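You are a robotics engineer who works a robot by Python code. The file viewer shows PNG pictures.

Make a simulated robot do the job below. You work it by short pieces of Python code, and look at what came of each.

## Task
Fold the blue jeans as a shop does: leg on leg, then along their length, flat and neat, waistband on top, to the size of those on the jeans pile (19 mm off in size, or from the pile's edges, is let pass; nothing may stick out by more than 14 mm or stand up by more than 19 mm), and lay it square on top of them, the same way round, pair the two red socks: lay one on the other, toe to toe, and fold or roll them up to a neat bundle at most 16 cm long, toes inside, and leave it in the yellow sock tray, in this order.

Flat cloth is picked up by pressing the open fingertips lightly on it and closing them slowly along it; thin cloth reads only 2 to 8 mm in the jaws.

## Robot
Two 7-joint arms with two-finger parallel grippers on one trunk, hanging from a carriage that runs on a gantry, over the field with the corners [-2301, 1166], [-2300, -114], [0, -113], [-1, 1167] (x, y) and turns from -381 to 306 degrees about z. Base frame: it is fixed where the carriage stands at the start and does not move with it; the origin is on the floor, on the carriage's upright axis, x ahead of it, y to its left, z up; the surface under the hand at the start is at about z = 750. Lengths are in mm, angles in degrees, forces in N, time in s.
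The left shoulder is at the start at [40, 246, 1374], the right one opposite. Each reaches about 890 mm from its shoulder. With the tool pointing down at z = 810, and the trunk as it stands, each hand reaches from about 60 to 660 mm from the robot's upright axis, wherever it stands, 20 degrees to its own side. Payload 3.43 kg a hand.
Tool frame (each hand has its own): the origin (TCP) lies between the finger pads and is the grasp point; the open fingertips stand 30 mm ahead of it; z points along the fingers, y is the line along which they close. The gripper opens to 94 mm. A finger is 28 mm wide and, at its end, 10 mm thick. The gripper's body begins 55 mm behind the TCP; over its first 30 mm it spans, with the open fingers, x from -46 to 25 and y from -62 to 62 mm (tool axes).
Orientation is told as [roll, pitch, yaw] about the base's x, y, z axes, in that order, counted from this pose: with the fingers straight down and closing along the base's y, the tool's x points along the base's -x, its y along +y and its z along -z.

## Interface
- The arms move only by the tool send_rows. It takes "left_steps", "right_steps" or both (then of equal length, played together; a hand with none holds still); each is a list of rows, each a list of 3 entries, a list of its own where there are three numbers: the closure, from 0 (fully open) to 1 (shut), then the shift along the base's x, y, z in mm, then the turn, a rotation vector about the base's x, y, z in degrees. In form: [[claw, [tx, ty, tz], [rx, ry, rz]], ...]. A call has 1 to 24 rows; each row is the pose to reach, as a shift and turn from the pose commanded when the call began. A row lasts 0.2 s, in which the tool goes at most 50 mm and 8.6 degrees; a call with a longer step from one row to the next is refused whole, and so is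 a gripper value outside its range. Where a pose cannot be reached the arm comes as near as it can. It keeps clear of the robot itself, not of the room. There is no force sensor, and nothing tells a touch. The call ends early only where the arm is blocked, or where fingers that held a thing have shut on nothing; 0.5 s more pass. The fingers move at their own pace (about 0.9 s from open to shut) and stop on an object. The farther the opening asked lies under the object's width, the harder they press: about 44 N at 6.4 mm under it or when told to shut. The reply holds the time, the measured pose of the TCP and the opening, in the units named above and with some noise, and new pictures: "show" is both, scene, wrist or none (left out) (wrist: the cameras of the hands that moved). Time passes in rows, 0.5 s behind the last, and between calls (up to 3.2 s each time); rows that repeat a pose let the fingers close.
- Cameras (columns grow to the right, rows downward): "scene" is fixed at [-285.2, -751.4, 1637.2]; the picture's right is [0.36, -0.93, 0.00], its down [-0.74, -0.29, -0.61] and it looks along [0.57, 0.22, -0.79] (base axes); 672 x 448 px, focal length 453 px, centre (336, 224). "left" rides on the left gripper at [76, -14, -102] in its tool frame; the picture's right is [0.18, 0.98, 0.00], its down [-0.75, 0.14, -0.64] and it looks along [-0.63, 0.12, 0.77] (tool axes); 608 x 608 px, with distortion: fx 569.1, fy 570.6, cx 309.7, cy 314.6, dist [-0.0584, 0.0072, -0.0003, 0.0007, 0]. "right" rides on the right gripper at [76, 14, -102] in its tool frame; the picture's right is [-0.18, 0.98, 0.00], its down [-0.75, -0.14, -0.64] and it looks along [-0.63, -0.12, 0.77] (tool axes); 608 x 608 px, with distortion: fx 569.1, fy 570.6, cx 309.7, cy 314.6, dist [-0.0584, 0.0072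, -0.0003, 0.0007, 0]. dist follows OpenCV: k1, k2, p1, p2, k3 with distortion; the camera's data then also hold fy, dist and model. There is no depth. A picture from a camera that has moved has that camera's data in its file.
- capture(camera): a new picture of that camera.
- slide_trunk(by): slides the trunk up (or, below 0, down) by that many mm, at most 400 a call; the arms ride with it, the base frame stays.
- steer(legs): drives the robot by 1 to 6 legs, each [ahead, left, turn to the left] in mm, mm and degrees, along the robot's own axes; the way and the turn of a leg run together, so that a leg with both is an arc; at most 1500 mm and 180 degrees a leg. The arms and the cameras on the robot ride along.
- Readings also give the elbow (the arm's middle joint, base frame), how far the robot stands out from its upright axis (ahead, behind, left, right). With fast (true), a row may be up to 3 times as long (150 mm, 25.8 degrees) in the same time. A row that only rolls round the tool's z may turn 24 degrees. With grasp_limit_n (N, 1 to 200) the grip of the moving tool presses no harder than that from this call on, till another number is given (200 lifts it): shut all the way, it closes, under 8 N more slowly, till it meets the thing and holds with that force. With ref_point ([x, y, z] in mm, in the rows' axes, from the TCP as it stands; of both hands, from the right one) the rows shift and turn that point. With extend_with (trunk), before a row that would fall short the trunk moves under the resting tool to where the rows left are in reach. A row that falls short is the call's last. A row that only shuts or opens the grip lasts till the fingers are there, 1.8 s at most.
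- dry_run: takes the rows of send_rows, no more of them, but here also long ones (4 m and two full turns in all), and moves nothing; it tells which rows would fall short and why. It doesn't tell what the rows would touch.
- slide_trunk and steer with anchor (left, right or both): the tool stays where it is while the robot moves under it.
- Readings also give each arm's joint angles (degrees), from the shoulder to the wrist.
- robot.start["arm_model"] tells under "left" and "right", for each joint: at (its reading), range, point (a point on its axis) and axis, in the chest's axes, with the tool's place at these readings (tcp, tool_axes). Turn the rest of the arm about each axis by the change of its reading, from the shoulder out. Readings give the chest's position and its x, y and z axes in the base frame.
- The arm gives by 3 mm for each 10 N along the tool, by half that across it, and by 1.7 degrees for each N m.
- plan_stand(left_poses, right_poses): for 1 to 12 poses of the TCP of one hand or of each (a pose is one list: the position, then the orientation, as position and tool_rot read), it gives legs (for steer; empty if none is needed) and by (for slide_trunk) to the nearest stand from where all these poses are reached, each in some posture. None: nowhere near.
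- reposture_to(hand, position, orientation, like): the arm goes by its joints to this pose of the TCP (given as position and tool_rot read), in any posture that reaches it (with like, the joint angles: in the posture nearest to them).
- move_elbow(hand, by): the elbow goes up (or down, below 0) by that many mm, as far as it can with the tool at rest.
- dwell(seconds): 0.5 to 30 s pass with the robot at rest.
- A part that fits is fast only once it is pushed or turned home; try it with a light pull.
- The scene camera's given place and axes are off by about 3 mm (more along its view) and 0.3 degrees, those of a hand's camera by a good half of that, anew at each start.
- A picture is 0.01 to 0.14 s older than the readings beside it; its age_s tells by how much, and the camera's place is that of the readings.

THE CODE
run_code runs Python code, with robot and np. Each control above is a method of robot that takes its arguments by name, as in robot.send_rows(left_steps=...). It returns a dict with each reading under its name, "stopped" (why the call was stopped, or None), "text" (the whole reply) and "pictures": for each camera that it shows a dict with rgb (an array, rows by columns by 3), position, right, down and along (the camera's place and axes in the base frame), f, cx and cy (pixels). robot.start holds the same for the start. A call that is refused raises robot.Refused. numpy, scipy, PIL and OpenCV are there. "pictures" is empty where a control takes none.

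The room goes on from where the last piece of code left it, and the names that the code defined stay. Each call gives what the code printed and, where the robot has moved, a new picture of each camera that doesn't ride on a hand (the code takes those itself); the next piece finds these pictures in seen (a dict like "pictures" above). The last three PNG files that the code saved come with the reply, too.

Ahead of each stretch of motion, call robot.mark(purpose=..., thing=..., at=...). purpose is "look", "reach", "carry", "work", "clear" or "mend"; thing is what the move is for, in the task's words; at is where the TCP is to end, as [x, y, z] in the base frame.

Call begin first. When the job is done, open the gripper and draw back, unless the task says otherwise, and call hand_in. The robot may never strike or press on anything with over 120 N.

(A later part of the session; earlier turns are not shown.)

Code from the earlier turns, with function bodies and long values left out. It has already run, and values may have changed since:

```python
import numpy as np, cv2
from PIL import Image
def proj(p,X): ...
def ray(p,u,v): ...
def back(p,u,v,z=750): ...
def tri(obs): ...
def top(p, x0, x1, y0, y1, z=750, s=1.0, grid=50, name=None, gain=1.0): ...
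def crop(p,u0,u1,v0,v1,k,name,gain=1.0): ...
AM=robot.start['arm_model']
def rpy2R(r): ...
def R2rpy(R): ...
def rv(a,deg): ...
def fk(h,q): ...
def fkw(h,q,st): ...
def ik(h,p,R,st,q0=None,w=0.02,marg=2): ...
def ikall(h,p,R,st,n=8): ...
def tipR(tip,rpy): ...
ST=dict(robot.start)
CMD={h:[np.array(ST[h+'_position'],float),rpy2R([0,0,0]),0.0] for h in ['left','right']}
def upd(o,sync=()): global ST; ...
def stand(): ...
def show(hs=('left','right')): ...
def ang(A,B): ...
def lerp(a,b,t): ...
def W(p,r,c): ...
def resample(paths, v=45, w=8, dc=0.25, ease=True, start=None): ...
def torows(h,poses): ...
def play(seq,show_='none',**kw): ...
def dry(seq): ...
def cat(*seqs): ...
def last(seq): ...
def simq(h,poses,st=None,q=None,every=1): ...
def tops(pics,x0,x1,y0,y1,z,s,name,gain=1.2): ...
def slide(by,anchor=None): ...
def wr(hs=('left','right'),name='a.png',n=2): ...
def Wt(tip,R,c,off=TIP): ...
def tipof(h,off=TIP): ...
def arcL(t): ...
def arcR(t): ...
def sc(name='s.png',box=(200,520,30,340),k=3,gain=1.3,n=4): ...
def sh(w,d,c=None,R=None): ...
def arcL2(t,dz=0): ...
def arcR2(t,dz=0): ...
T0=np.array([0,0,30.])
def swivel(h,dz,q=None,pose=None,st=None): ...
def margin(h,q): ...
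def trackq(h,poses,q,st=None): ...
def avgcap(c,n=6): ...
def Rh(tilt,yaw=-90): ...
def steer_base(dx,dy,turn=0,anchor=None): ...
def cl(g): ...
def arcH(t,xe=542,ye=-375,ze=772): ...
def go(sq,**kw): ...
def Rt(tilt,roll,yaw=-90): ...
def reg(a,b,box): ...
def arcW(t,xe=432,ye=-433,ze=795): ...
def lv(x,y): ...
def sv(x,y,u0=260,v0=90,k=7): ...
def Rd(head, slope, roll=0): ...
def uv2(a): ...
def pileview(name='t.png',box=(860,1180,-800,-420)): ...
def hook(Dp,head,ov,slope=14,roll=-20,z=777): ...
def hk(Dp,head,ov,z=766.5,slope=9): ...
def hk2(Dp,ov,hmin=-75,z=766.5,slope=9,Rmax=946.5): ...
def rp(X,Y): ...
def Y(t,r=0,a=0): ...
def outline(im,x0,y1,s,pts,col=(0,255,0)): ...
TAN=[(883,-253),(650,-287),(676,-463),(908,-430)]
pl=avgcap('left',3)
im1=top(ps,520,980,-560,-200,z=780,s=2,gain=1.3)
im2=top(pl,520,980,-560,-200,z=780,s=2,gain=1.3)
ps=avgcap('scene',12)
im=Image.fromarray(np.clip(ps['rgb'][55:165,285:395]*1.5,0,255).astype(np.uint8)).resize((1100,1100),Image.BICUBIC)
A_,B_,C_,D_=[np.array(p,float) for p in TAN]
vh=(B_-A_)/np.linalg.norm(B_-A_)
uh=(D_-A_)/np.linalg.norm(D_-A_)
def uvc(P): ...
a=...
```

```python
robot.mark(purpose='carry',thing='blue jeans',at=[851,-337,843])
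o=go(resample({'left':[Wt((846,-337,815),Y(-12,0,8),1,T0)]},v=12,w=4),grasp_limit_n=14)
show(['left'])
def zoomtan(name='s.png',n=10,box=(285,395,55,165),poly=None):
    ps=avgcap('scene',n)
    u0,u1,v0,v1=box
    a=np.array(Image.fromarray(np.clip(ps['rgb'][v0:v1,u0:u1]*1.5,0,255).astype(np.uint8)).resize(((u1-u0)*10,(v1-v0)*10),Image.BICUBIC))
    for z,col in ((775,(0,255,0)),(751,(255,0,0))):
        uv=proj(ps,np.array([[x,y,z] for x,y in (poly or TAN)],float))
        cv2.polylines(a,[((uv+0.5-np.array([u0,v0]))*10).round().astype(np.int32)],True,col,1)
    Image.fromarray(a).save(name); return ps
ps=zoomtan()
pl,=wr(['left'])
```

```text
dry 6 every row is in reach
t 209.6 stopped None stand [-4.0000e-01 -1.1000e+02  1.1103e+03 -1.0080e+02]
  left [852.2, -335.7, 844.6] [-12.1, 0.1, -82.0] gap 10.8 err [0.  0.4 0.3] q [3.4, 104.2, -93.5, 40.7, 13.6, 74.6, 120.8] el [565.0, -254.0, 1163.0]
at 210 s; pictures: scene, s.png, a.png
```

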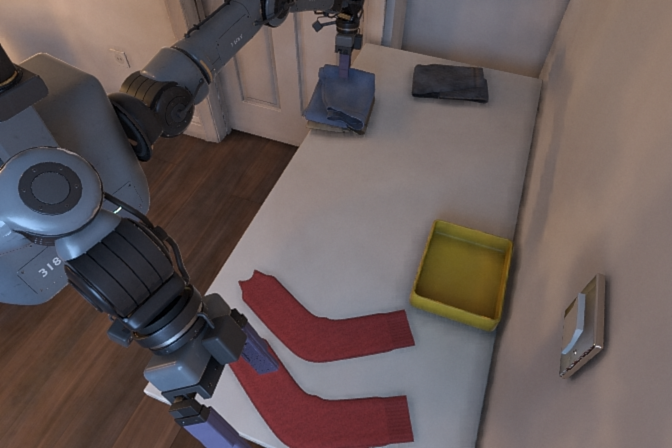

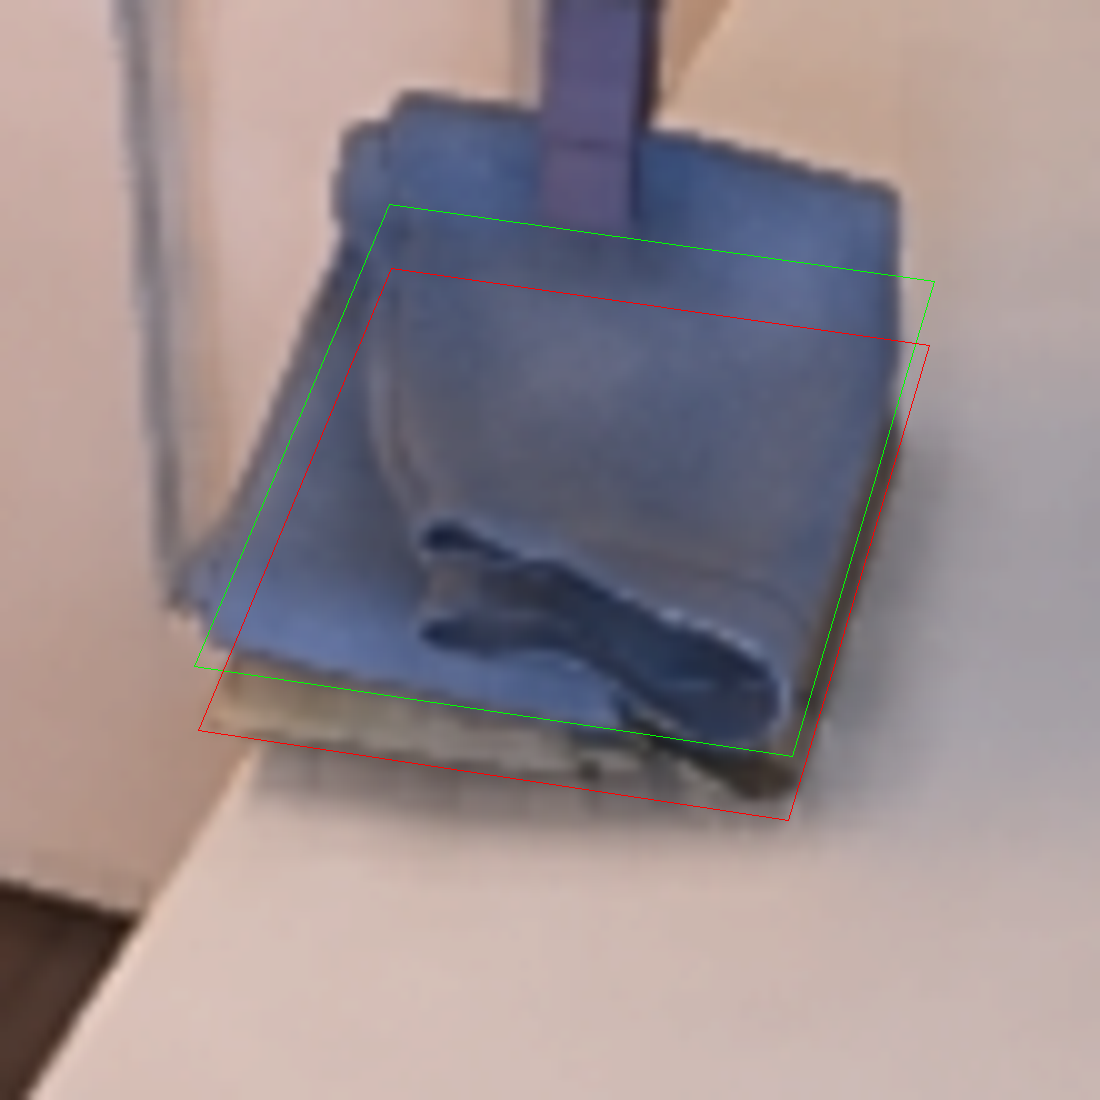

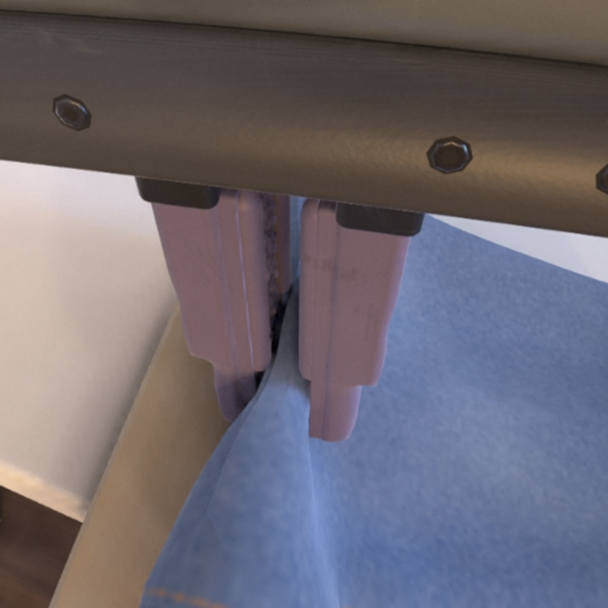

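```python
print(AM['left']['range'])
st=list(stand())
for cz in (1110,1030,960):
    s=(st[0],st[1],cz,st[3])
    for t in (-20,-30,-40,-50):
        w=Wt((851,-336,792),Y(t,0,8),1,T0)
        q,e,a,el=ik('left',w[0],w[1],s,ST['left_joint angles'])
        print(cz,t,round(e,1),round(a,1),q.round(),el.round())
print(fkw('left',ST['left_joint angles'],stand())[2].round())
```

```text
[[-66.0, 170.0], [-23.0, 147.0], [-147.0, 147.0], [2.0, 144.0], [-84.0, 84.0], [-115.0, 115.0], [-172.0, 172.0]]
1110 -20 5.2 1.4 [-12.  86. -72.  10.  -0.  94. 109.] [ 564. -258. 1057.]
1110 -30 24.4 6.5 [-25.  85. -56.  10.  -0.  98. 108.] [ 565. -252. 1054.]
1110 -40 43.6 11.4 [-33.  84. -45.  10.  -0. 102. 109.] [ 565. -247. 1051.]
1110 -50 62.9 16.0 [-36.  83. -38.  10.  -0. 106. 110.] [ 565. -242. 1046.]
1030 -20 1.0 0.3 [ 15.  93. -99.  11.  -0. 101. 109.] [ 568. -258. 1017.]
1030 -30 20.0 5.1 [  44.   93. -124.   10.   -0.  105.  109.] [ 569. -253. 1012.]
1030 -40 39.0 9.7 [  65.   94. -142.   11.   -0.  109.  110.] [ 569. -247. 1008.]
1030 -50 58.0 14.0 [  71.   95. -145.   13.   -1.  112.  111.] [ 570. -241. 1009.]
960 -20 1.2 0.3 [  6.  99. -89.  11.   0. 107. 110.] [ 568. -258.  980.]
960 -30 20.1 4.9 [ 16.  98. -95.  10.  -0. 111. 111.] [ 569. -253.  974.]
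960 -40 37.4 9.8 [  25.   99. -101.   13.   -0.  113.  112.] [ 570. -245.  977.]
960 -50 52.6 15.5 [  33.  101. -105.   19.   -0.  113.  114.] [ 571. -234.  985.]
[[ 162. -182. 1110.]
 [ 234. -196. 1110.]
 [ 331. -213. 1135.]
 [ 565. -254. 1163.]
 [ 828. -300. 1065.]
 [ 892. -330. 1031.]
 [ 880. -332.  977.]]
at 210 s; pictures: none, as the robot has not moved
```

```python
robot.mark(purpose='carry',thing='blue jeans',at=[853,-336,817])
d=np.r_[-vh,0]
t1=np.array([849,-336.5,787.])
s1=resample({'left':[Wt(t1,Y(-10,0,8),1,T0)]},v=10,w=4)
o=go(s1,grasp_limit_n=14)
robot.mark(purpose='clear',thing='blue jeans',at=[878,-332,822])
w1=Wt(t1+d*1,Y(-9,0,8),cl(13),T0)
w2=Wt(t1+d*30+[0,0,4],Y(4,0,8),cl(70),T0)
s2=resample({'left':[w1,w2]},v=12,w=4,dc=0.13,ease=False)
o=go(s2)
show(['left'])
ps=zoomtan(); pl,=wr(['left'])
```

```text
dry 4 every row is in reach
dry 6 every row is in reach
t 212.8 stopped None stand [ 2.0000e-01 -1.1010e+02  1.1106e+03 -1.0090e+02]
  left [877.0, -333.0, 823.4] [3.9, 0.3, -82.0] gap 70.1 err [ 0.4 -0.5  2.5] q [-17.9, 108.9, -85.8, 52.3, 19.7, 50.9, 126.6] el [554.0, -284.0, 1186.0]
at 213 s; pictures: scene, s.png, a.png
```

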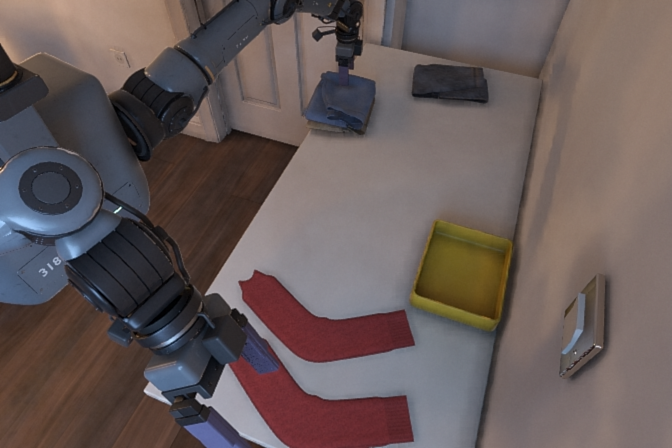

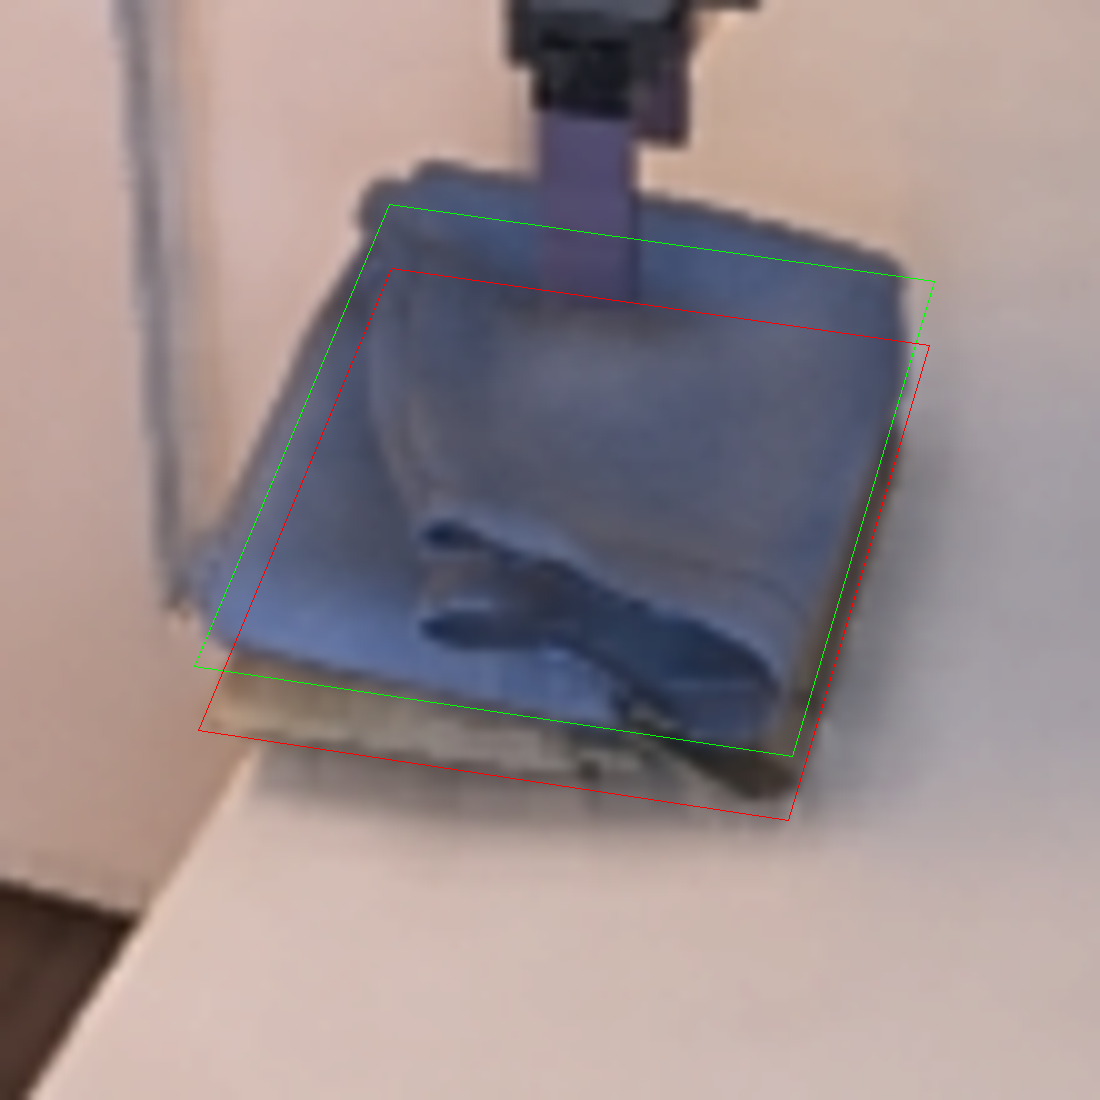

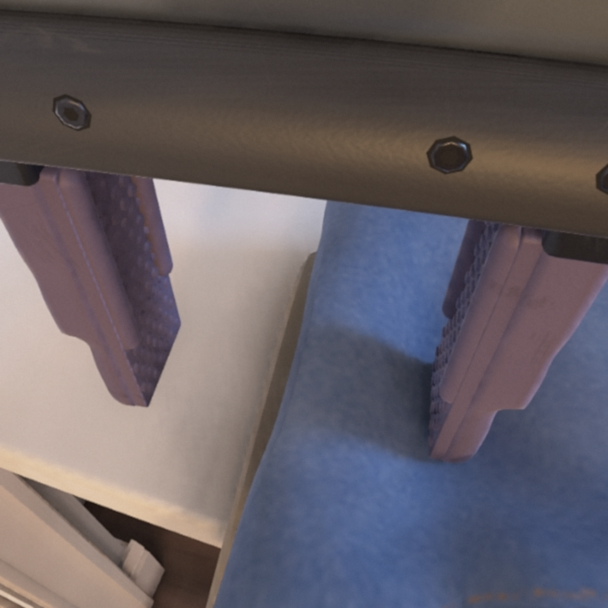

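```python
robot.mark(purpose='reach',thing='blue jeans waistband',at=[770,-350,900])
w1=sh(CMD['left'],[0,0,35])
w2=Wt((770,-345,880),Y(-12,0,8),cl(70),T0)
o=go(resample({'left':[w1,w2]},v=35,w=6))
p1=avgcap('left',3)
Image.fromarray(p1['rgb'][::-1,::-1]).save('a.png')
ps=zoomtan()
im2=top(p1,600,960,-520,-200,z=785,s=2.5,gain=1.1); outline(im2,600,-200,2.5,TAN);Image.fromarray(im2).save('t.png')
```

```text
dry 6 every row is in reach
at 215 s; pictures: scene, a.png, s.png, t.png
```

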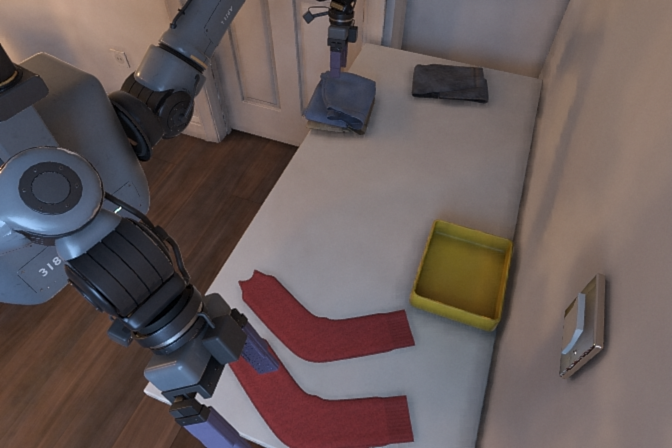

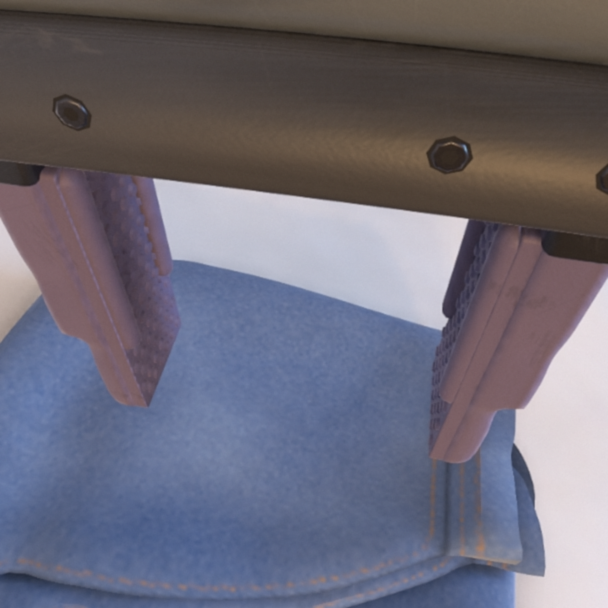

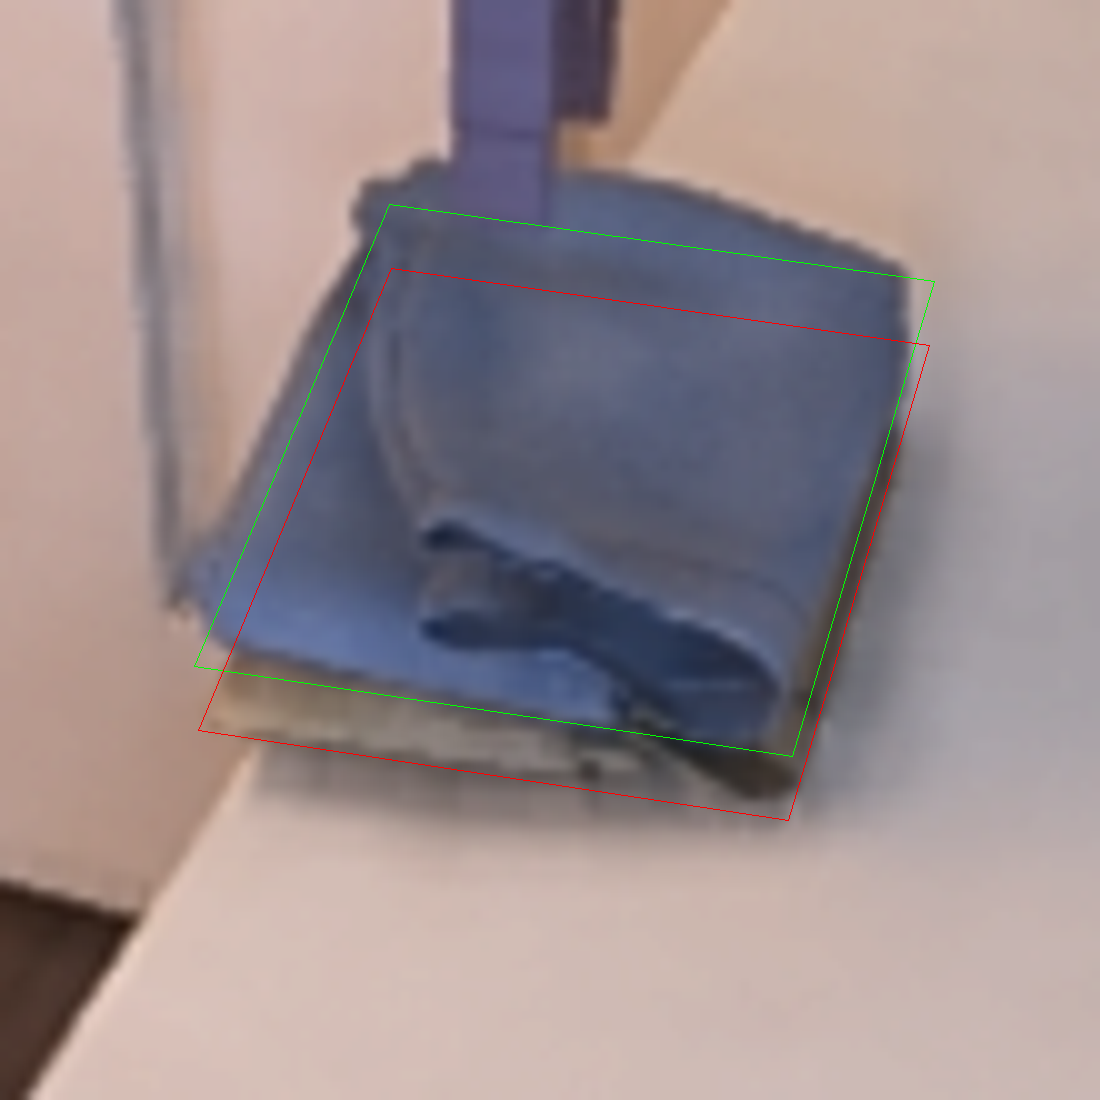

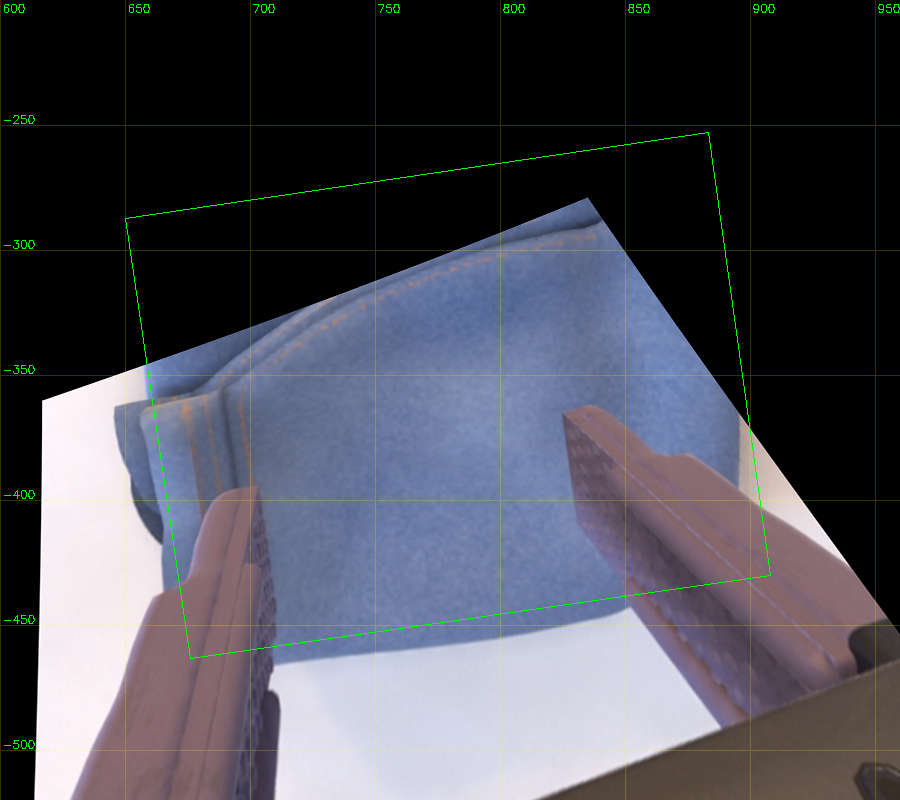

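```python
def Z(ps,a,b,u0=285,v0=55): return (ps,u0+a/10-.5,v0+b/10-.5)
def F(p,u,v): return (p,607-u,607-v)
for nm,a,b in (('up',(420,540),(521,561)),('low',(420,630),(544,574))):
    X,e=tri([Z(ps,*a),F(p1,*b)]);print(nm,X.round(1),np.round(e,1),uvc(X))
```

```text
up [ 674.2 -349.7  820.5] [0.3 0.3] [ 67. 221.]
low [ 656.2 -356.   803.7] [0.4 0.4] [ 70. 239.]
at 215 s; pictures: none, as the robot has not moved
```

```python
def UV(u,v,z): return np.r_[A_+uh*u+vh*v,z]
for a in (98,-82):
  for t in (0,20):
    R=rv(np.r_[uh,0],0)@rv([0,0,1],8)@rv([0,1,0],-t)@rv([0,0,1],a-8)@Y(0,0,0)
    sq=resample({'left':[Wt(UV(118,215,850),R,0,T0),Wt(UV(118,215,785),R,0,T0)]})
    w,mm,ez,qs=trackq('left',sq['left'],ST['left_joint angles']);print(a,t,round(w,1),round(mm),round(ez),qs[-1].round())
print(ST['left_joint angles'])
```

```text
98 0 10.4 2 1120 [ 85. 115. -93.  87. -82.   3. 170.]
98 20 52.5 2 1075 [ 101.  122. -102.  101.  -82.  -23.  170.]
-82 0 0.0 4 1258 [-48. 137. -73.  95.  40.  26.  54.]
-82 20 0.0 2 1286 [-22. 136. -60. 110. -12.   6.  37.]
[-6.6, 125.9, -89.4, 72.2, 22.3, 63.3, 127.8]
at 215 s; pictures: none, as the robot has not moved
```

```python
robot.mark(purpose='reach',thing='blue jeans waistband',at=[700,-385,905])
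RP=rv([0,0,1],8)@rv([0,1,0],-5)@rv([0,0,1],-90)@Y(0,0,0)
o=go(resample({'left':[Wt(UV(116,195,885),RP,0,T0)]},v=35,w=8))
show(['left'])
p2=avgcap('left',3)
Image.fromarray(p2['rgb'][::-1,::-1]).save('a.png')
from scipy import ndimage as ndi
def hmap(pa,pb,x0,x1,y0,y1,z0=745,z1=835,s=2.0,win=9,dz=1.0):
    zs=np.arange(z0,z1,dz);best=None;C=[]
    for z in zs:
        ims=[]
        for p in (pa,pb):
            g=top(p,x0,x1,y0,y1,z=z,s=s,grid=0).astype(np.float32).mean(2)
            m=g>1
            g=cv2.GaussianBlur(g,(0,0),0.8)-cv2.GaussianBlur(g,(0,0),4)
            g=np.clip(g,-6,6)*m;ims.append(g)
        a,b=ims;G=lambda x:cv2.GaussianBlur(x,(0,0),win)
        C.append(G(a*b)/np.sqrt(G(a*a)*G(b*b)+1e-3))
    C=np.array(C);return zs[C.argmax(0)],C.max(0)
def showh(H,Cm,x0,y1,s,name,lo=770,hi=830,th=0.35,step=20):
    im=cv2.applyColorMap((np.clip((H-lo)/(hi-lo),0,1)*255).astype(np.uint8),cv2.COLORMAP_JET)[...,::-1].copy()
    im[Cm<th]=40
    k=2;im=cv2.resize(im,None,fx=k,fy=k,interpolation=cv2.INTER_NEAREST)
    for r in range(int(step*s/2),H.shape[0],int(step*s)):
        for c in range(int(step*s/2),H.shape[1],int(step*s)):
            if Cm[r,c]>th: cv2.putText(im,str(int(H[r,c])),(c*k-14,r*k+4),0,.45,(0,0,0),2);cv2.putText(im,str(int(H[r,c])),(c*k-14,r*k+4),0,.45,(255,255,255),1)
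    outline(im,x0,y1,s*k,TAN,(255,255,255));Image.fromarray(im).save(name)
H,Cm=hmap(p1,p2,630,920,-480,-240);showh(H,Cm,630,-240,2.0,'h.png')
```

```text
dry 13 every row is in reach
t 218.1 stopped None stand [ 1.0000e-01 -1.1010e+02  1.1103e+03 -1.0080e+02]
  left [703.7, -396.6, 915.4] [-0.1, 4.7, -172.2] gap 93.9 err [ 0.  -0.2  0.5] q [-37.4, 146.6, -82.9, 98.2, 37.8, 32.9, 51.3] el [412.0, -397.0, 1319.0]
at 218 s; pictures: scene, a.png, h.png
```

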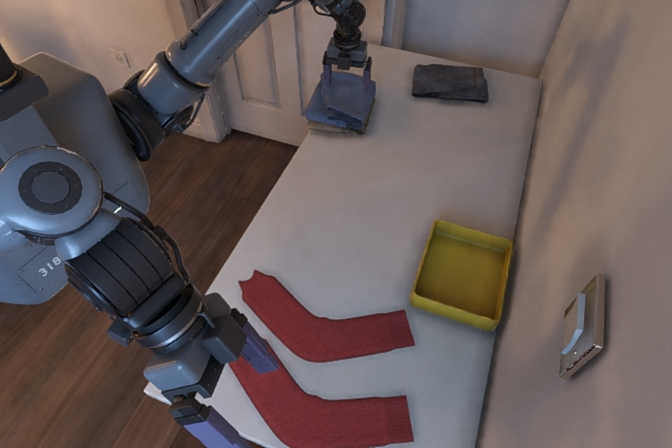

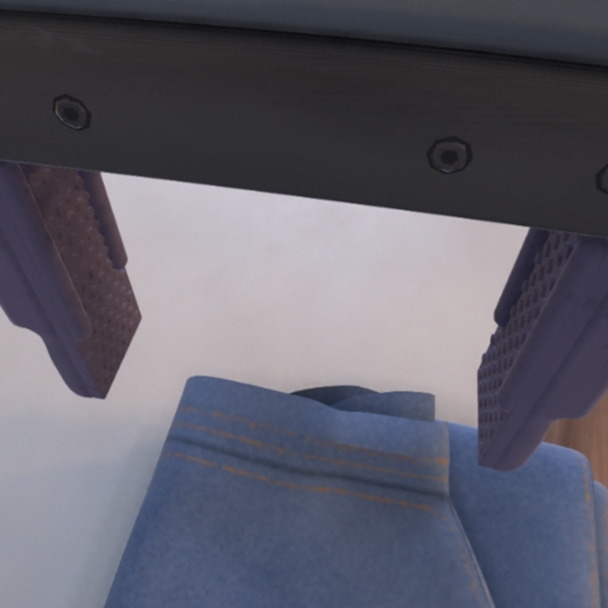

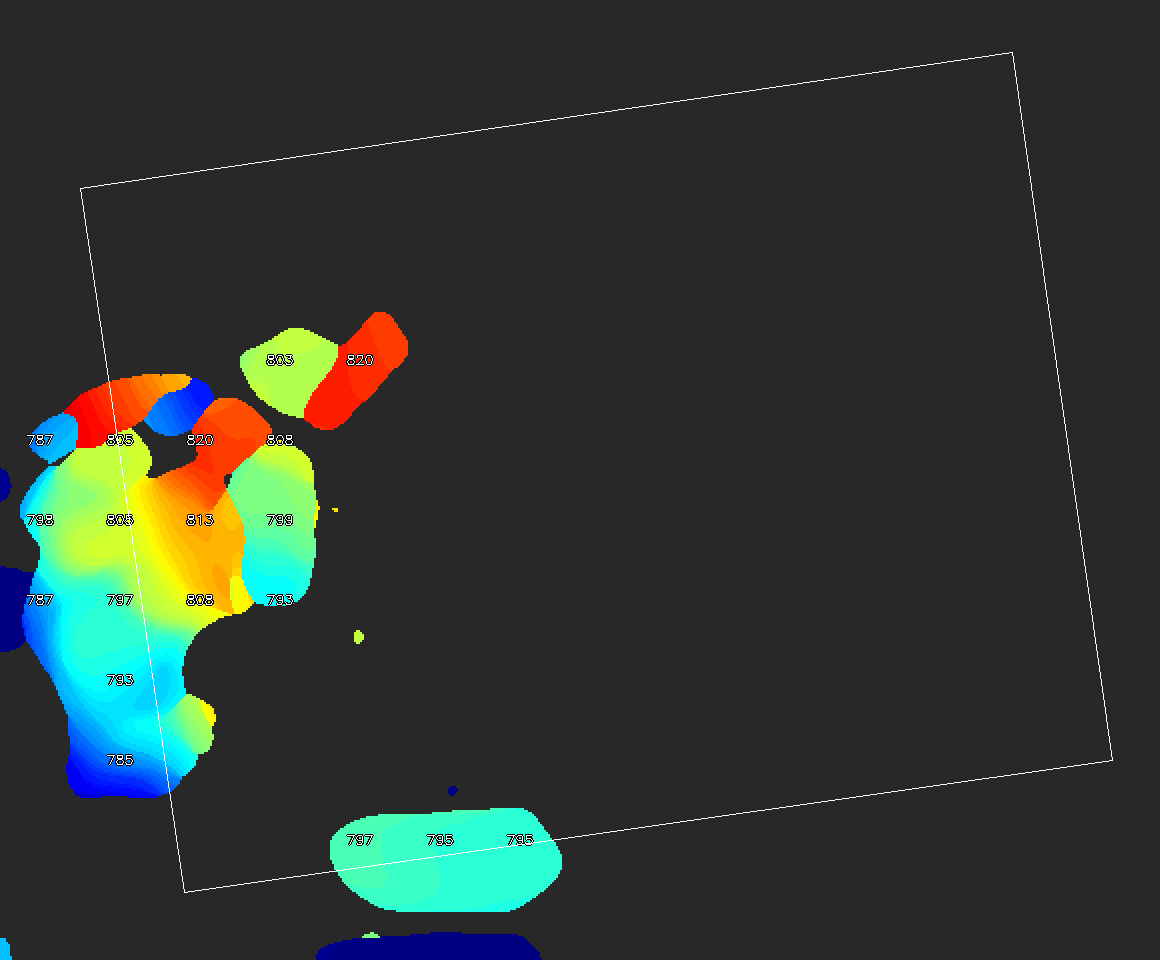

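```python
ims=[outline(top(p2,620,800,-490,-270,z=z,s=3,gain=1.2),620,-270,3,TAN) for z in (785,800,820)]
Image.fromarray(np.hstack(ims)).save('t.png')
for nm,a,b in (('up',(420,540),(447,422)),('low',(420,630),(435,394)),('right',(780,680),(190,378)),('knee',(215,640),(586,458))):
    X,e=tri([Z(ps,*a),F(p2,*b)]);print(nm,X.round(1),np.round(e,1),uvc(X))
```

```text
up [ 673.4 -349.5  821. ] [0.2 0.2] [ 66. 221.]
low [ 655.2 -355.5  804.7] [1.2 1.2] [ 70. 240.]
right [ 677.6 -457.3  799.7] [0.3 0.3] [174. 233.]
knee [ 654.9 -288.3  783.5] [3.9 3.9] [  3. 231.]
at 218 s; pictures: t.png
```

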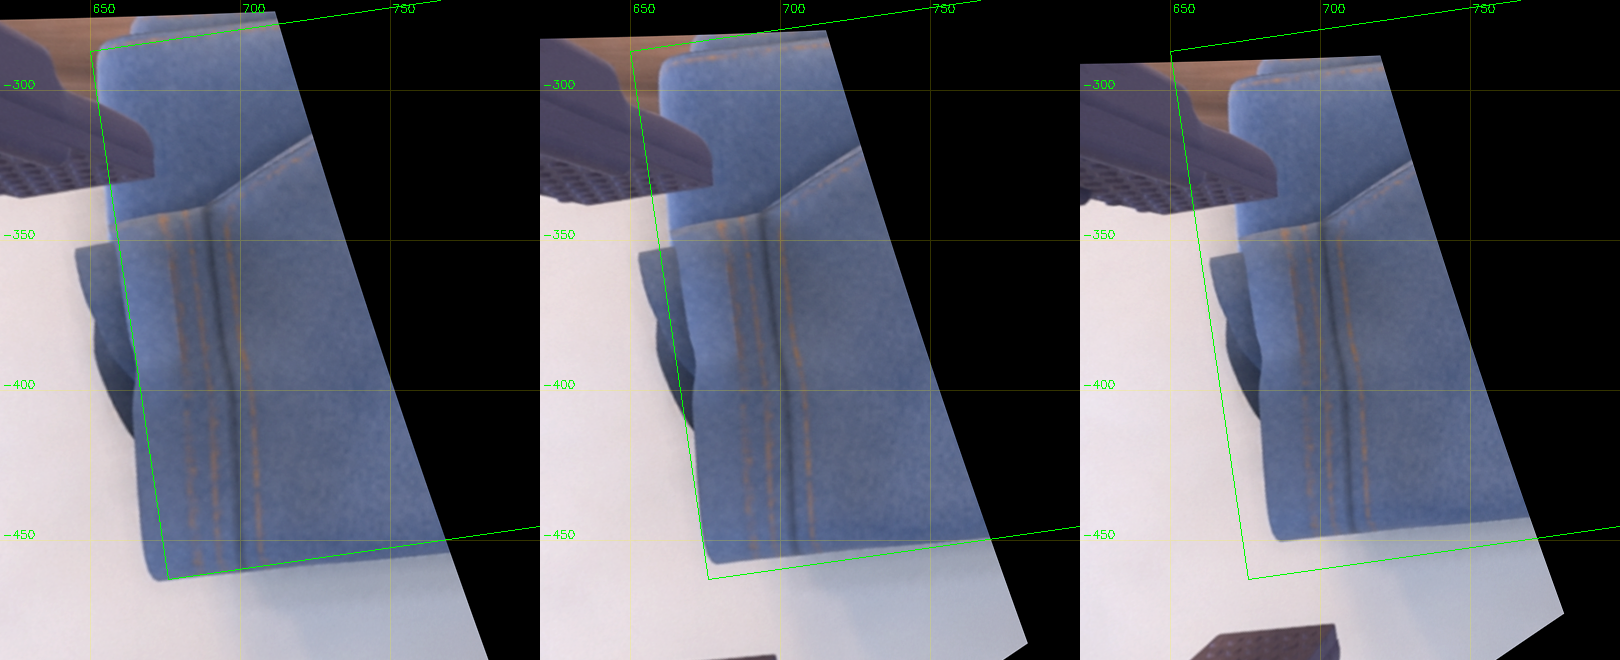

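```python
robot.mark(purpose='work',thing='blue jeans waistband',at=[690,-403,811])
RQ=rv(np.r_[vh,0],-3)@rv([0,0,1],8)@rv([0,0,1],-90)@Y(0,0,0)
print((RQ@np.array([0,47,0.])).round(1))
w1=Wt(UV(121,207,835),RQ,cl(89),T0); w2=Wt(UV(122,212,795),RQ,cl(89),T0); w3=Wt(UV(122,212,781),RQ,cl(89),T0)
for sgn in (1,-1): print((w3[0]+RQ@np.array([0,sgn*49,30.])).round(1))
```

```text
[  6.5 -46.5  -2.5]
[ 697.1 -452.9  778.4]
[ 683.5 -356.   783.6]
at 218 s; pictures: none, as the robot has not moved
```

```python
o=go(resample({'left':[w1,w2,w3]},v=[30,14,6],w=6))
show(['left'])
p3=avgcap('left',2);Image.fromarray(p3['rgb'][::-1,::-1]).save('a.png')
ps=zoomtan()
```

```text
dry 8 every row is in reach
!! off by 6.4 left
t 219.9 stopped None stand [ 9.0000e-01 -1.1040e+02  1.1097e+03 -1.0080e+02]
  left [692.3, -406.1, 817.1] [-4.0, 0.5, -171.8] gap 88.3 err [ 1.8 -0.1  6.1] q [-45.5, 137.2, -70.4, 93.3, 32.5, 31.3, 53.0] el [449.0, -410.0, 1262.0]
at 220 s; pictures: scene, a.png, s.png
```

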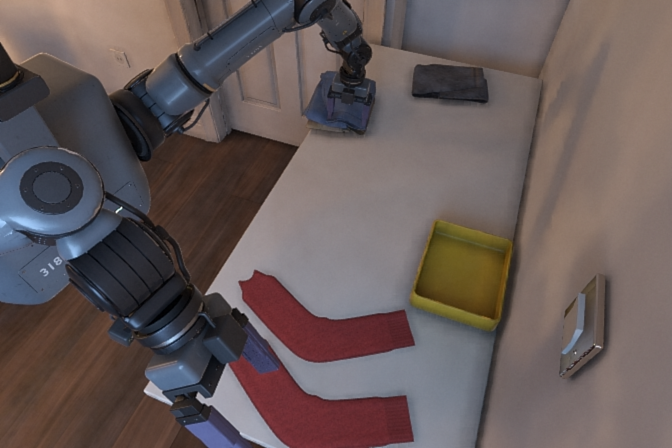

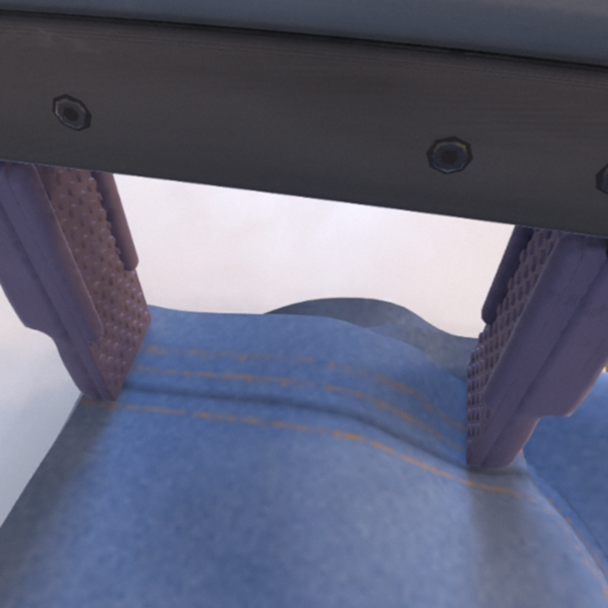

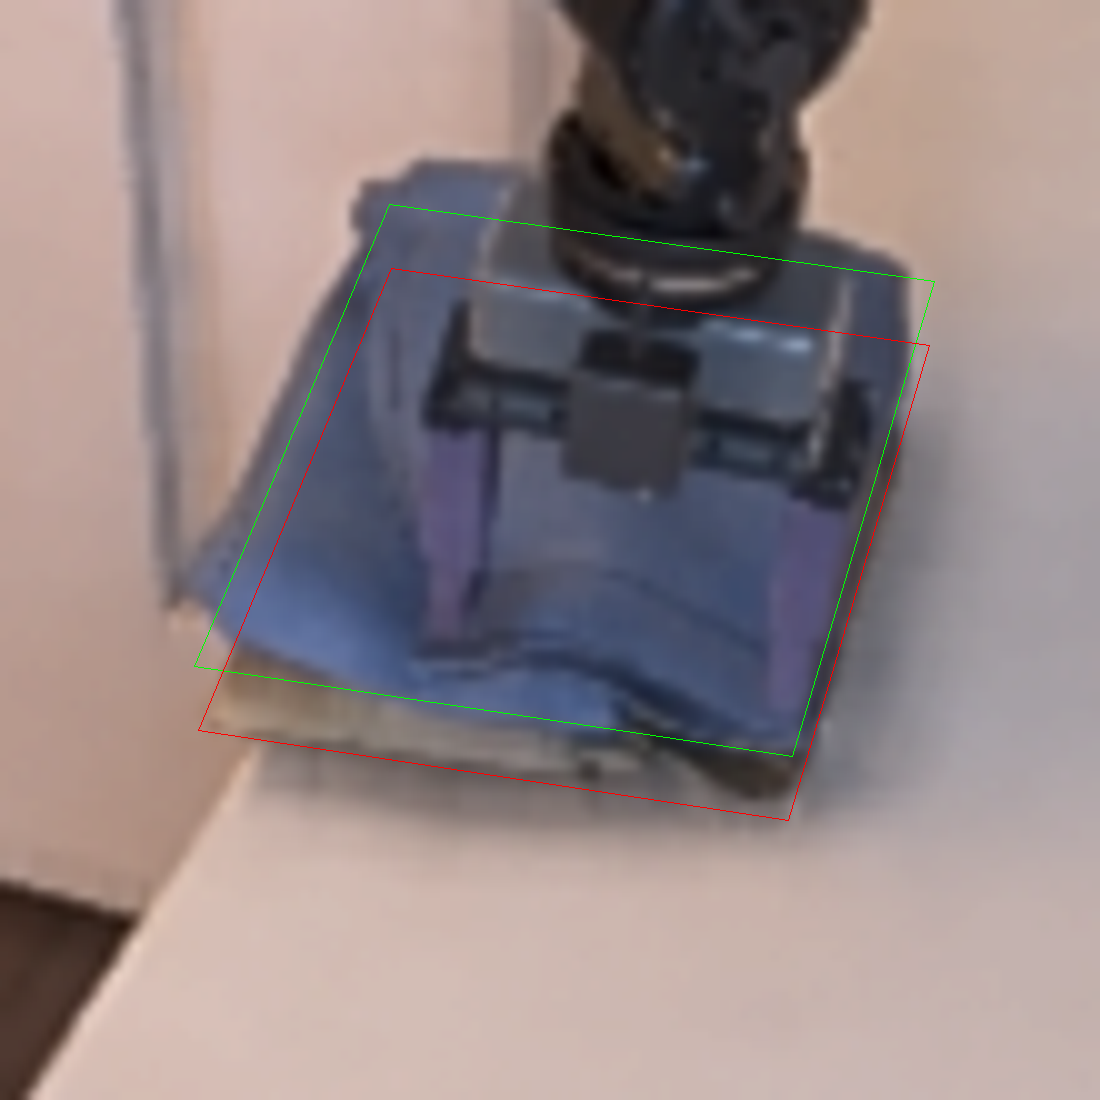

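```python
robot.mark(purpose='work',thing='blue jeans waistband',at=[700,-400,880])
wa=sh(CMD['left'],[0,0,45]); wb=Wt(UV(116,203,850),RQ,cl(60),T0)
o=go(resample({'left':[wa,wb]},v=25,w=6))
p4=avgcap('left',3);Image.fromarray(p4['rgb'][::-1,::-1]).save('a.png')
ps=zoomtan()
```

```text
dry 5 every row is in reach
at 222 s; pictures: scene, a.png, s.png
```

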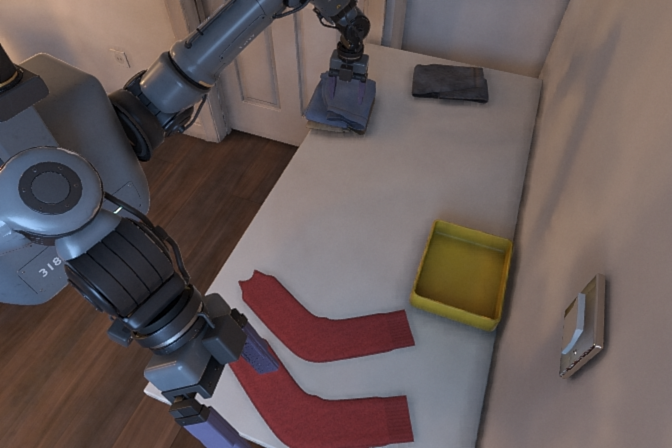

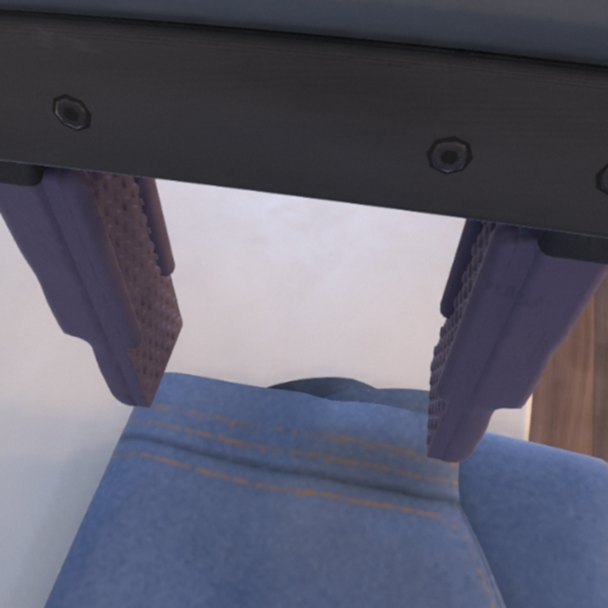

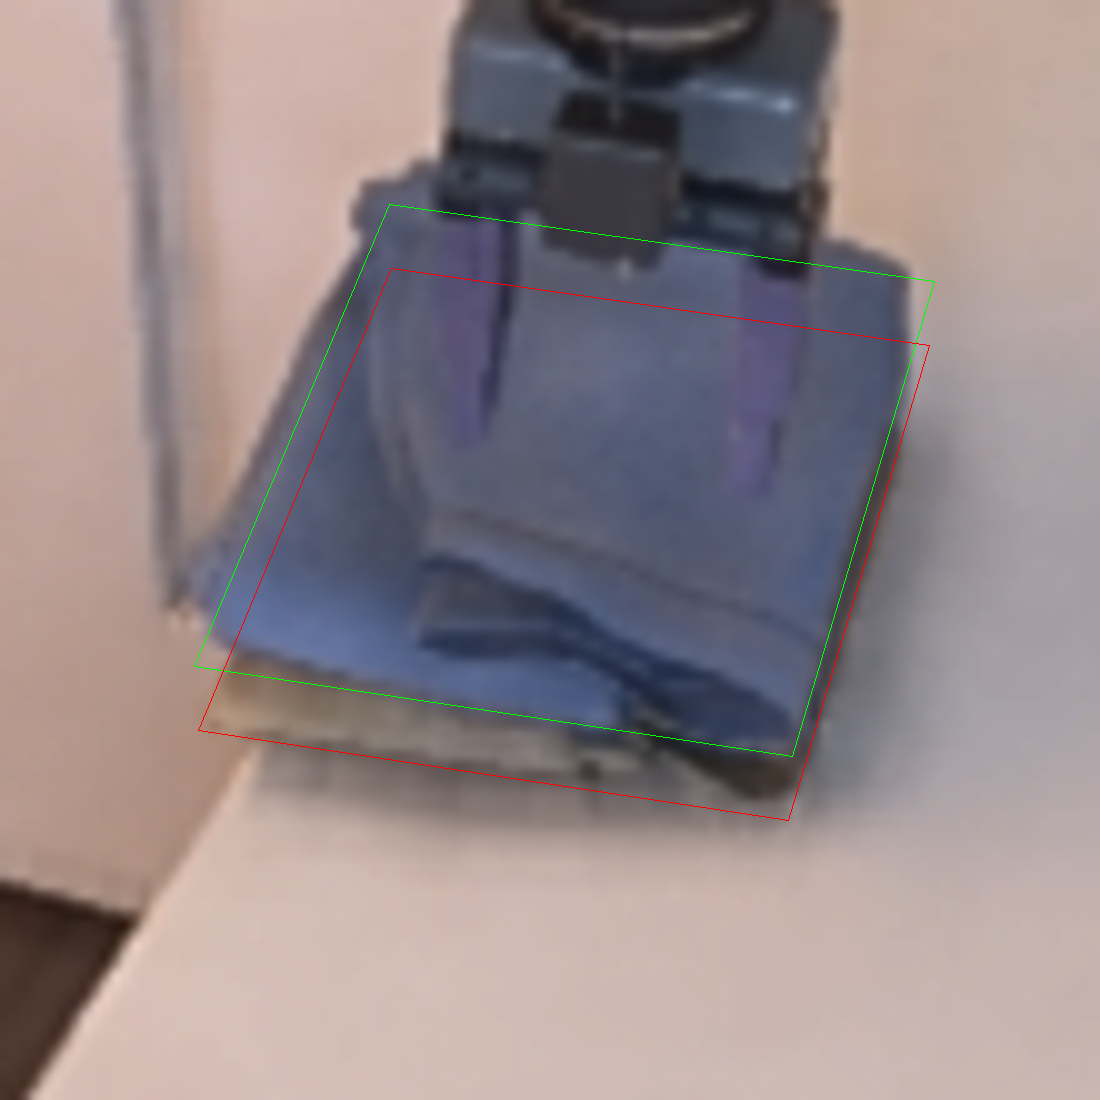

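```python
for nm,a,b in (('up',(420,562),(459,426)),('right',(795,728),(166,372))):
    X,e=tri([Z(ps,*a),F(p4,*b)]);print(nm,X.round(1),np.round(e,1),uvc(X))
RV=rv([0,0,1],8)@rv([0,0,1],-90)@Y(0,0,0)
robot.mark(purpose='work',thing='blue jeans waistband',at=[680,-392,815])
w1=Wt(UV(108,217,825),RV,cl(18),T0); w2=Wt(UV(108,219,798),RV,cl(18),T0); w3=Wt(UV(108,219,783),RV,cl(18),T0)
o=go(resample({'left':[w1,w2,w3]},v=[25,14,6],w=6))
show(['left'])
ps=zoomtan()
p5=avgcap('left',2);Image.fromarray(p5['rgb'][::-1,::-1]).save('a.png')
```

```text
up [ 673.5 -348.7  813.3] [0.8 0.8] [ 65. 221.]
right [ 674.9 -461.   785.1] [2.7 2.7] [177. 236.]
dry 8 every row is in reach
!! off by 6.8 left
t 224.6 stopped None stand [ 7.0000e-01 -1.0990e+02  1.1106e+03 -1.0080e+02]
  left [683.5, -390.2, 819.3] [-0.8, 0.2, -171.9] gap 36.0 err [2.1 1.4 6.3] q [-42.8, 137.5, -73.5, 97.9, 34.0, 26.9, 49.9] el [450.0, -402.0, 1273.0]
at 225 s; pictures: scene, s.png, a.png
```

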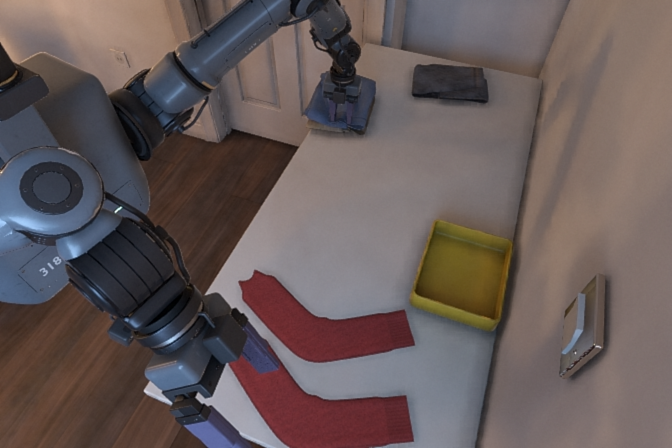

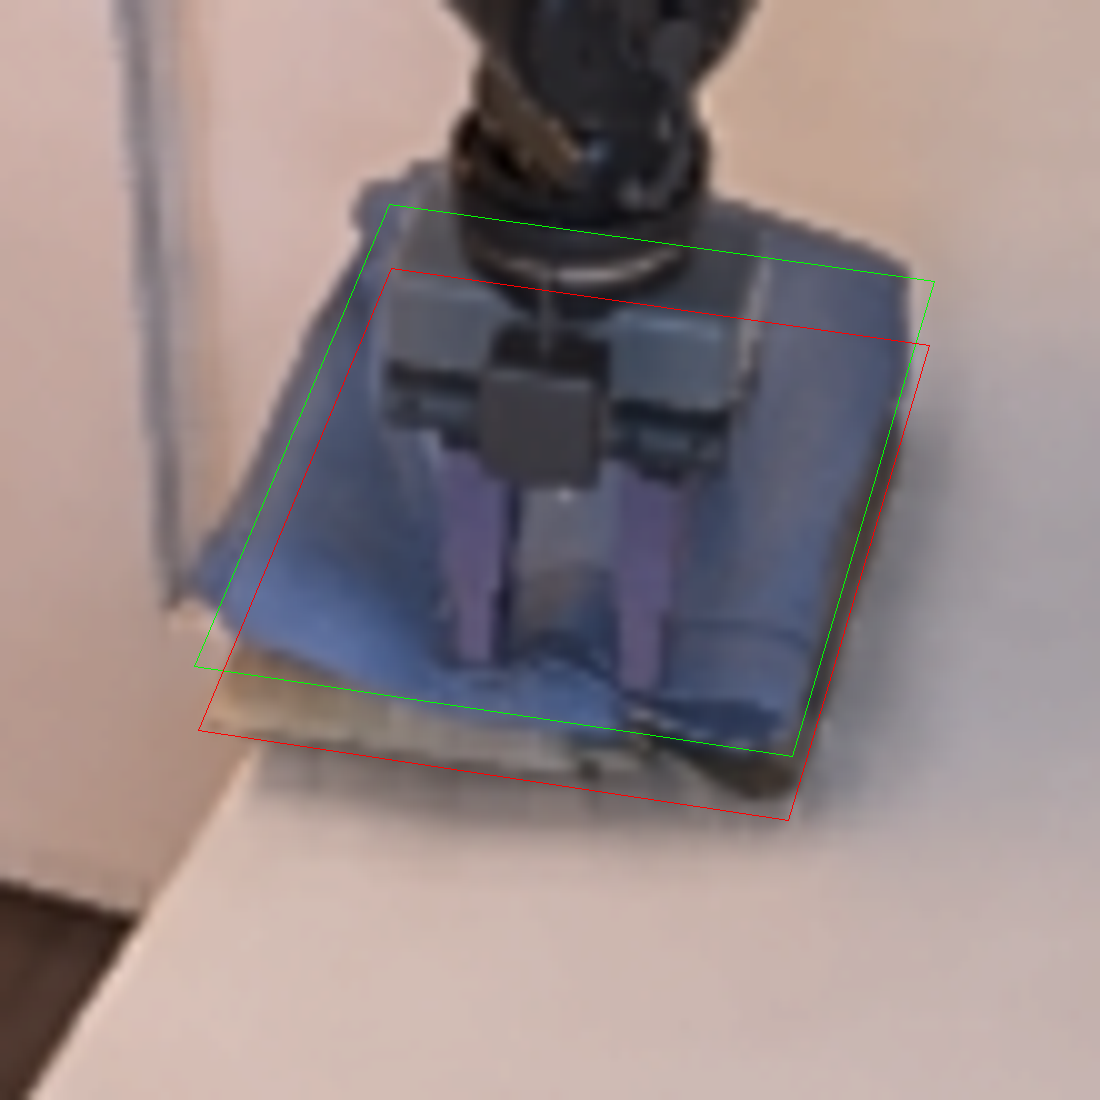

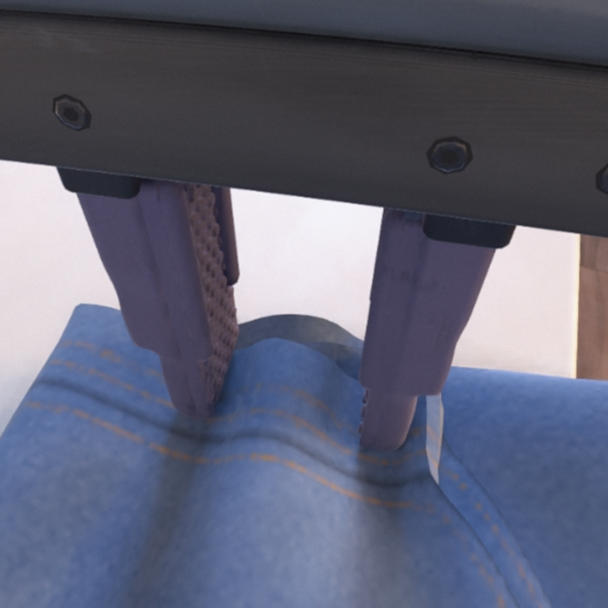

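```python
robot.mark(purpose='work',thing='blue jeans waistband',at=[690,-392,880])
w1=sh(CMD['left'],[0,0,4],cl(38)); w2=sh(CMD['left'],[0,0,5],cl(54)); w3=sh(w2,[0,0,1]); w4=sh(w2,[0,0,30]); w5=Wt(UV(105,200,850),RV,cl(54),T0)
sq={'left':[w1,w2,w2,w3]}
sq=cat(sq,resample({'left':[w4,w5]},v=25,start=last(sq)))
o=go(sq,grasp_limit_n=200)
show(['left'])
ps=zoomtan()
p5=avgcap('left',3);Image.fromarray(p5['rgb'][::-1,::-1]).save('a.png')
```

```text
dry 8 every row is in reach
t 226.8 stopped None stand [  -0.  -110.1 1110.  -100.8]
  left [700.1, -386.4, 880.9] [0.0, -0.1, -172.1] gap 54.2 err [ 0.3 -0.6  0.9] q [-36.6, 140.9, -81.6, 96.2, 38.4, 33.8, 50.1] el [439.0, -387.0, 1303.0]
at 227 s; pictures: scene, s.png, a.png
```

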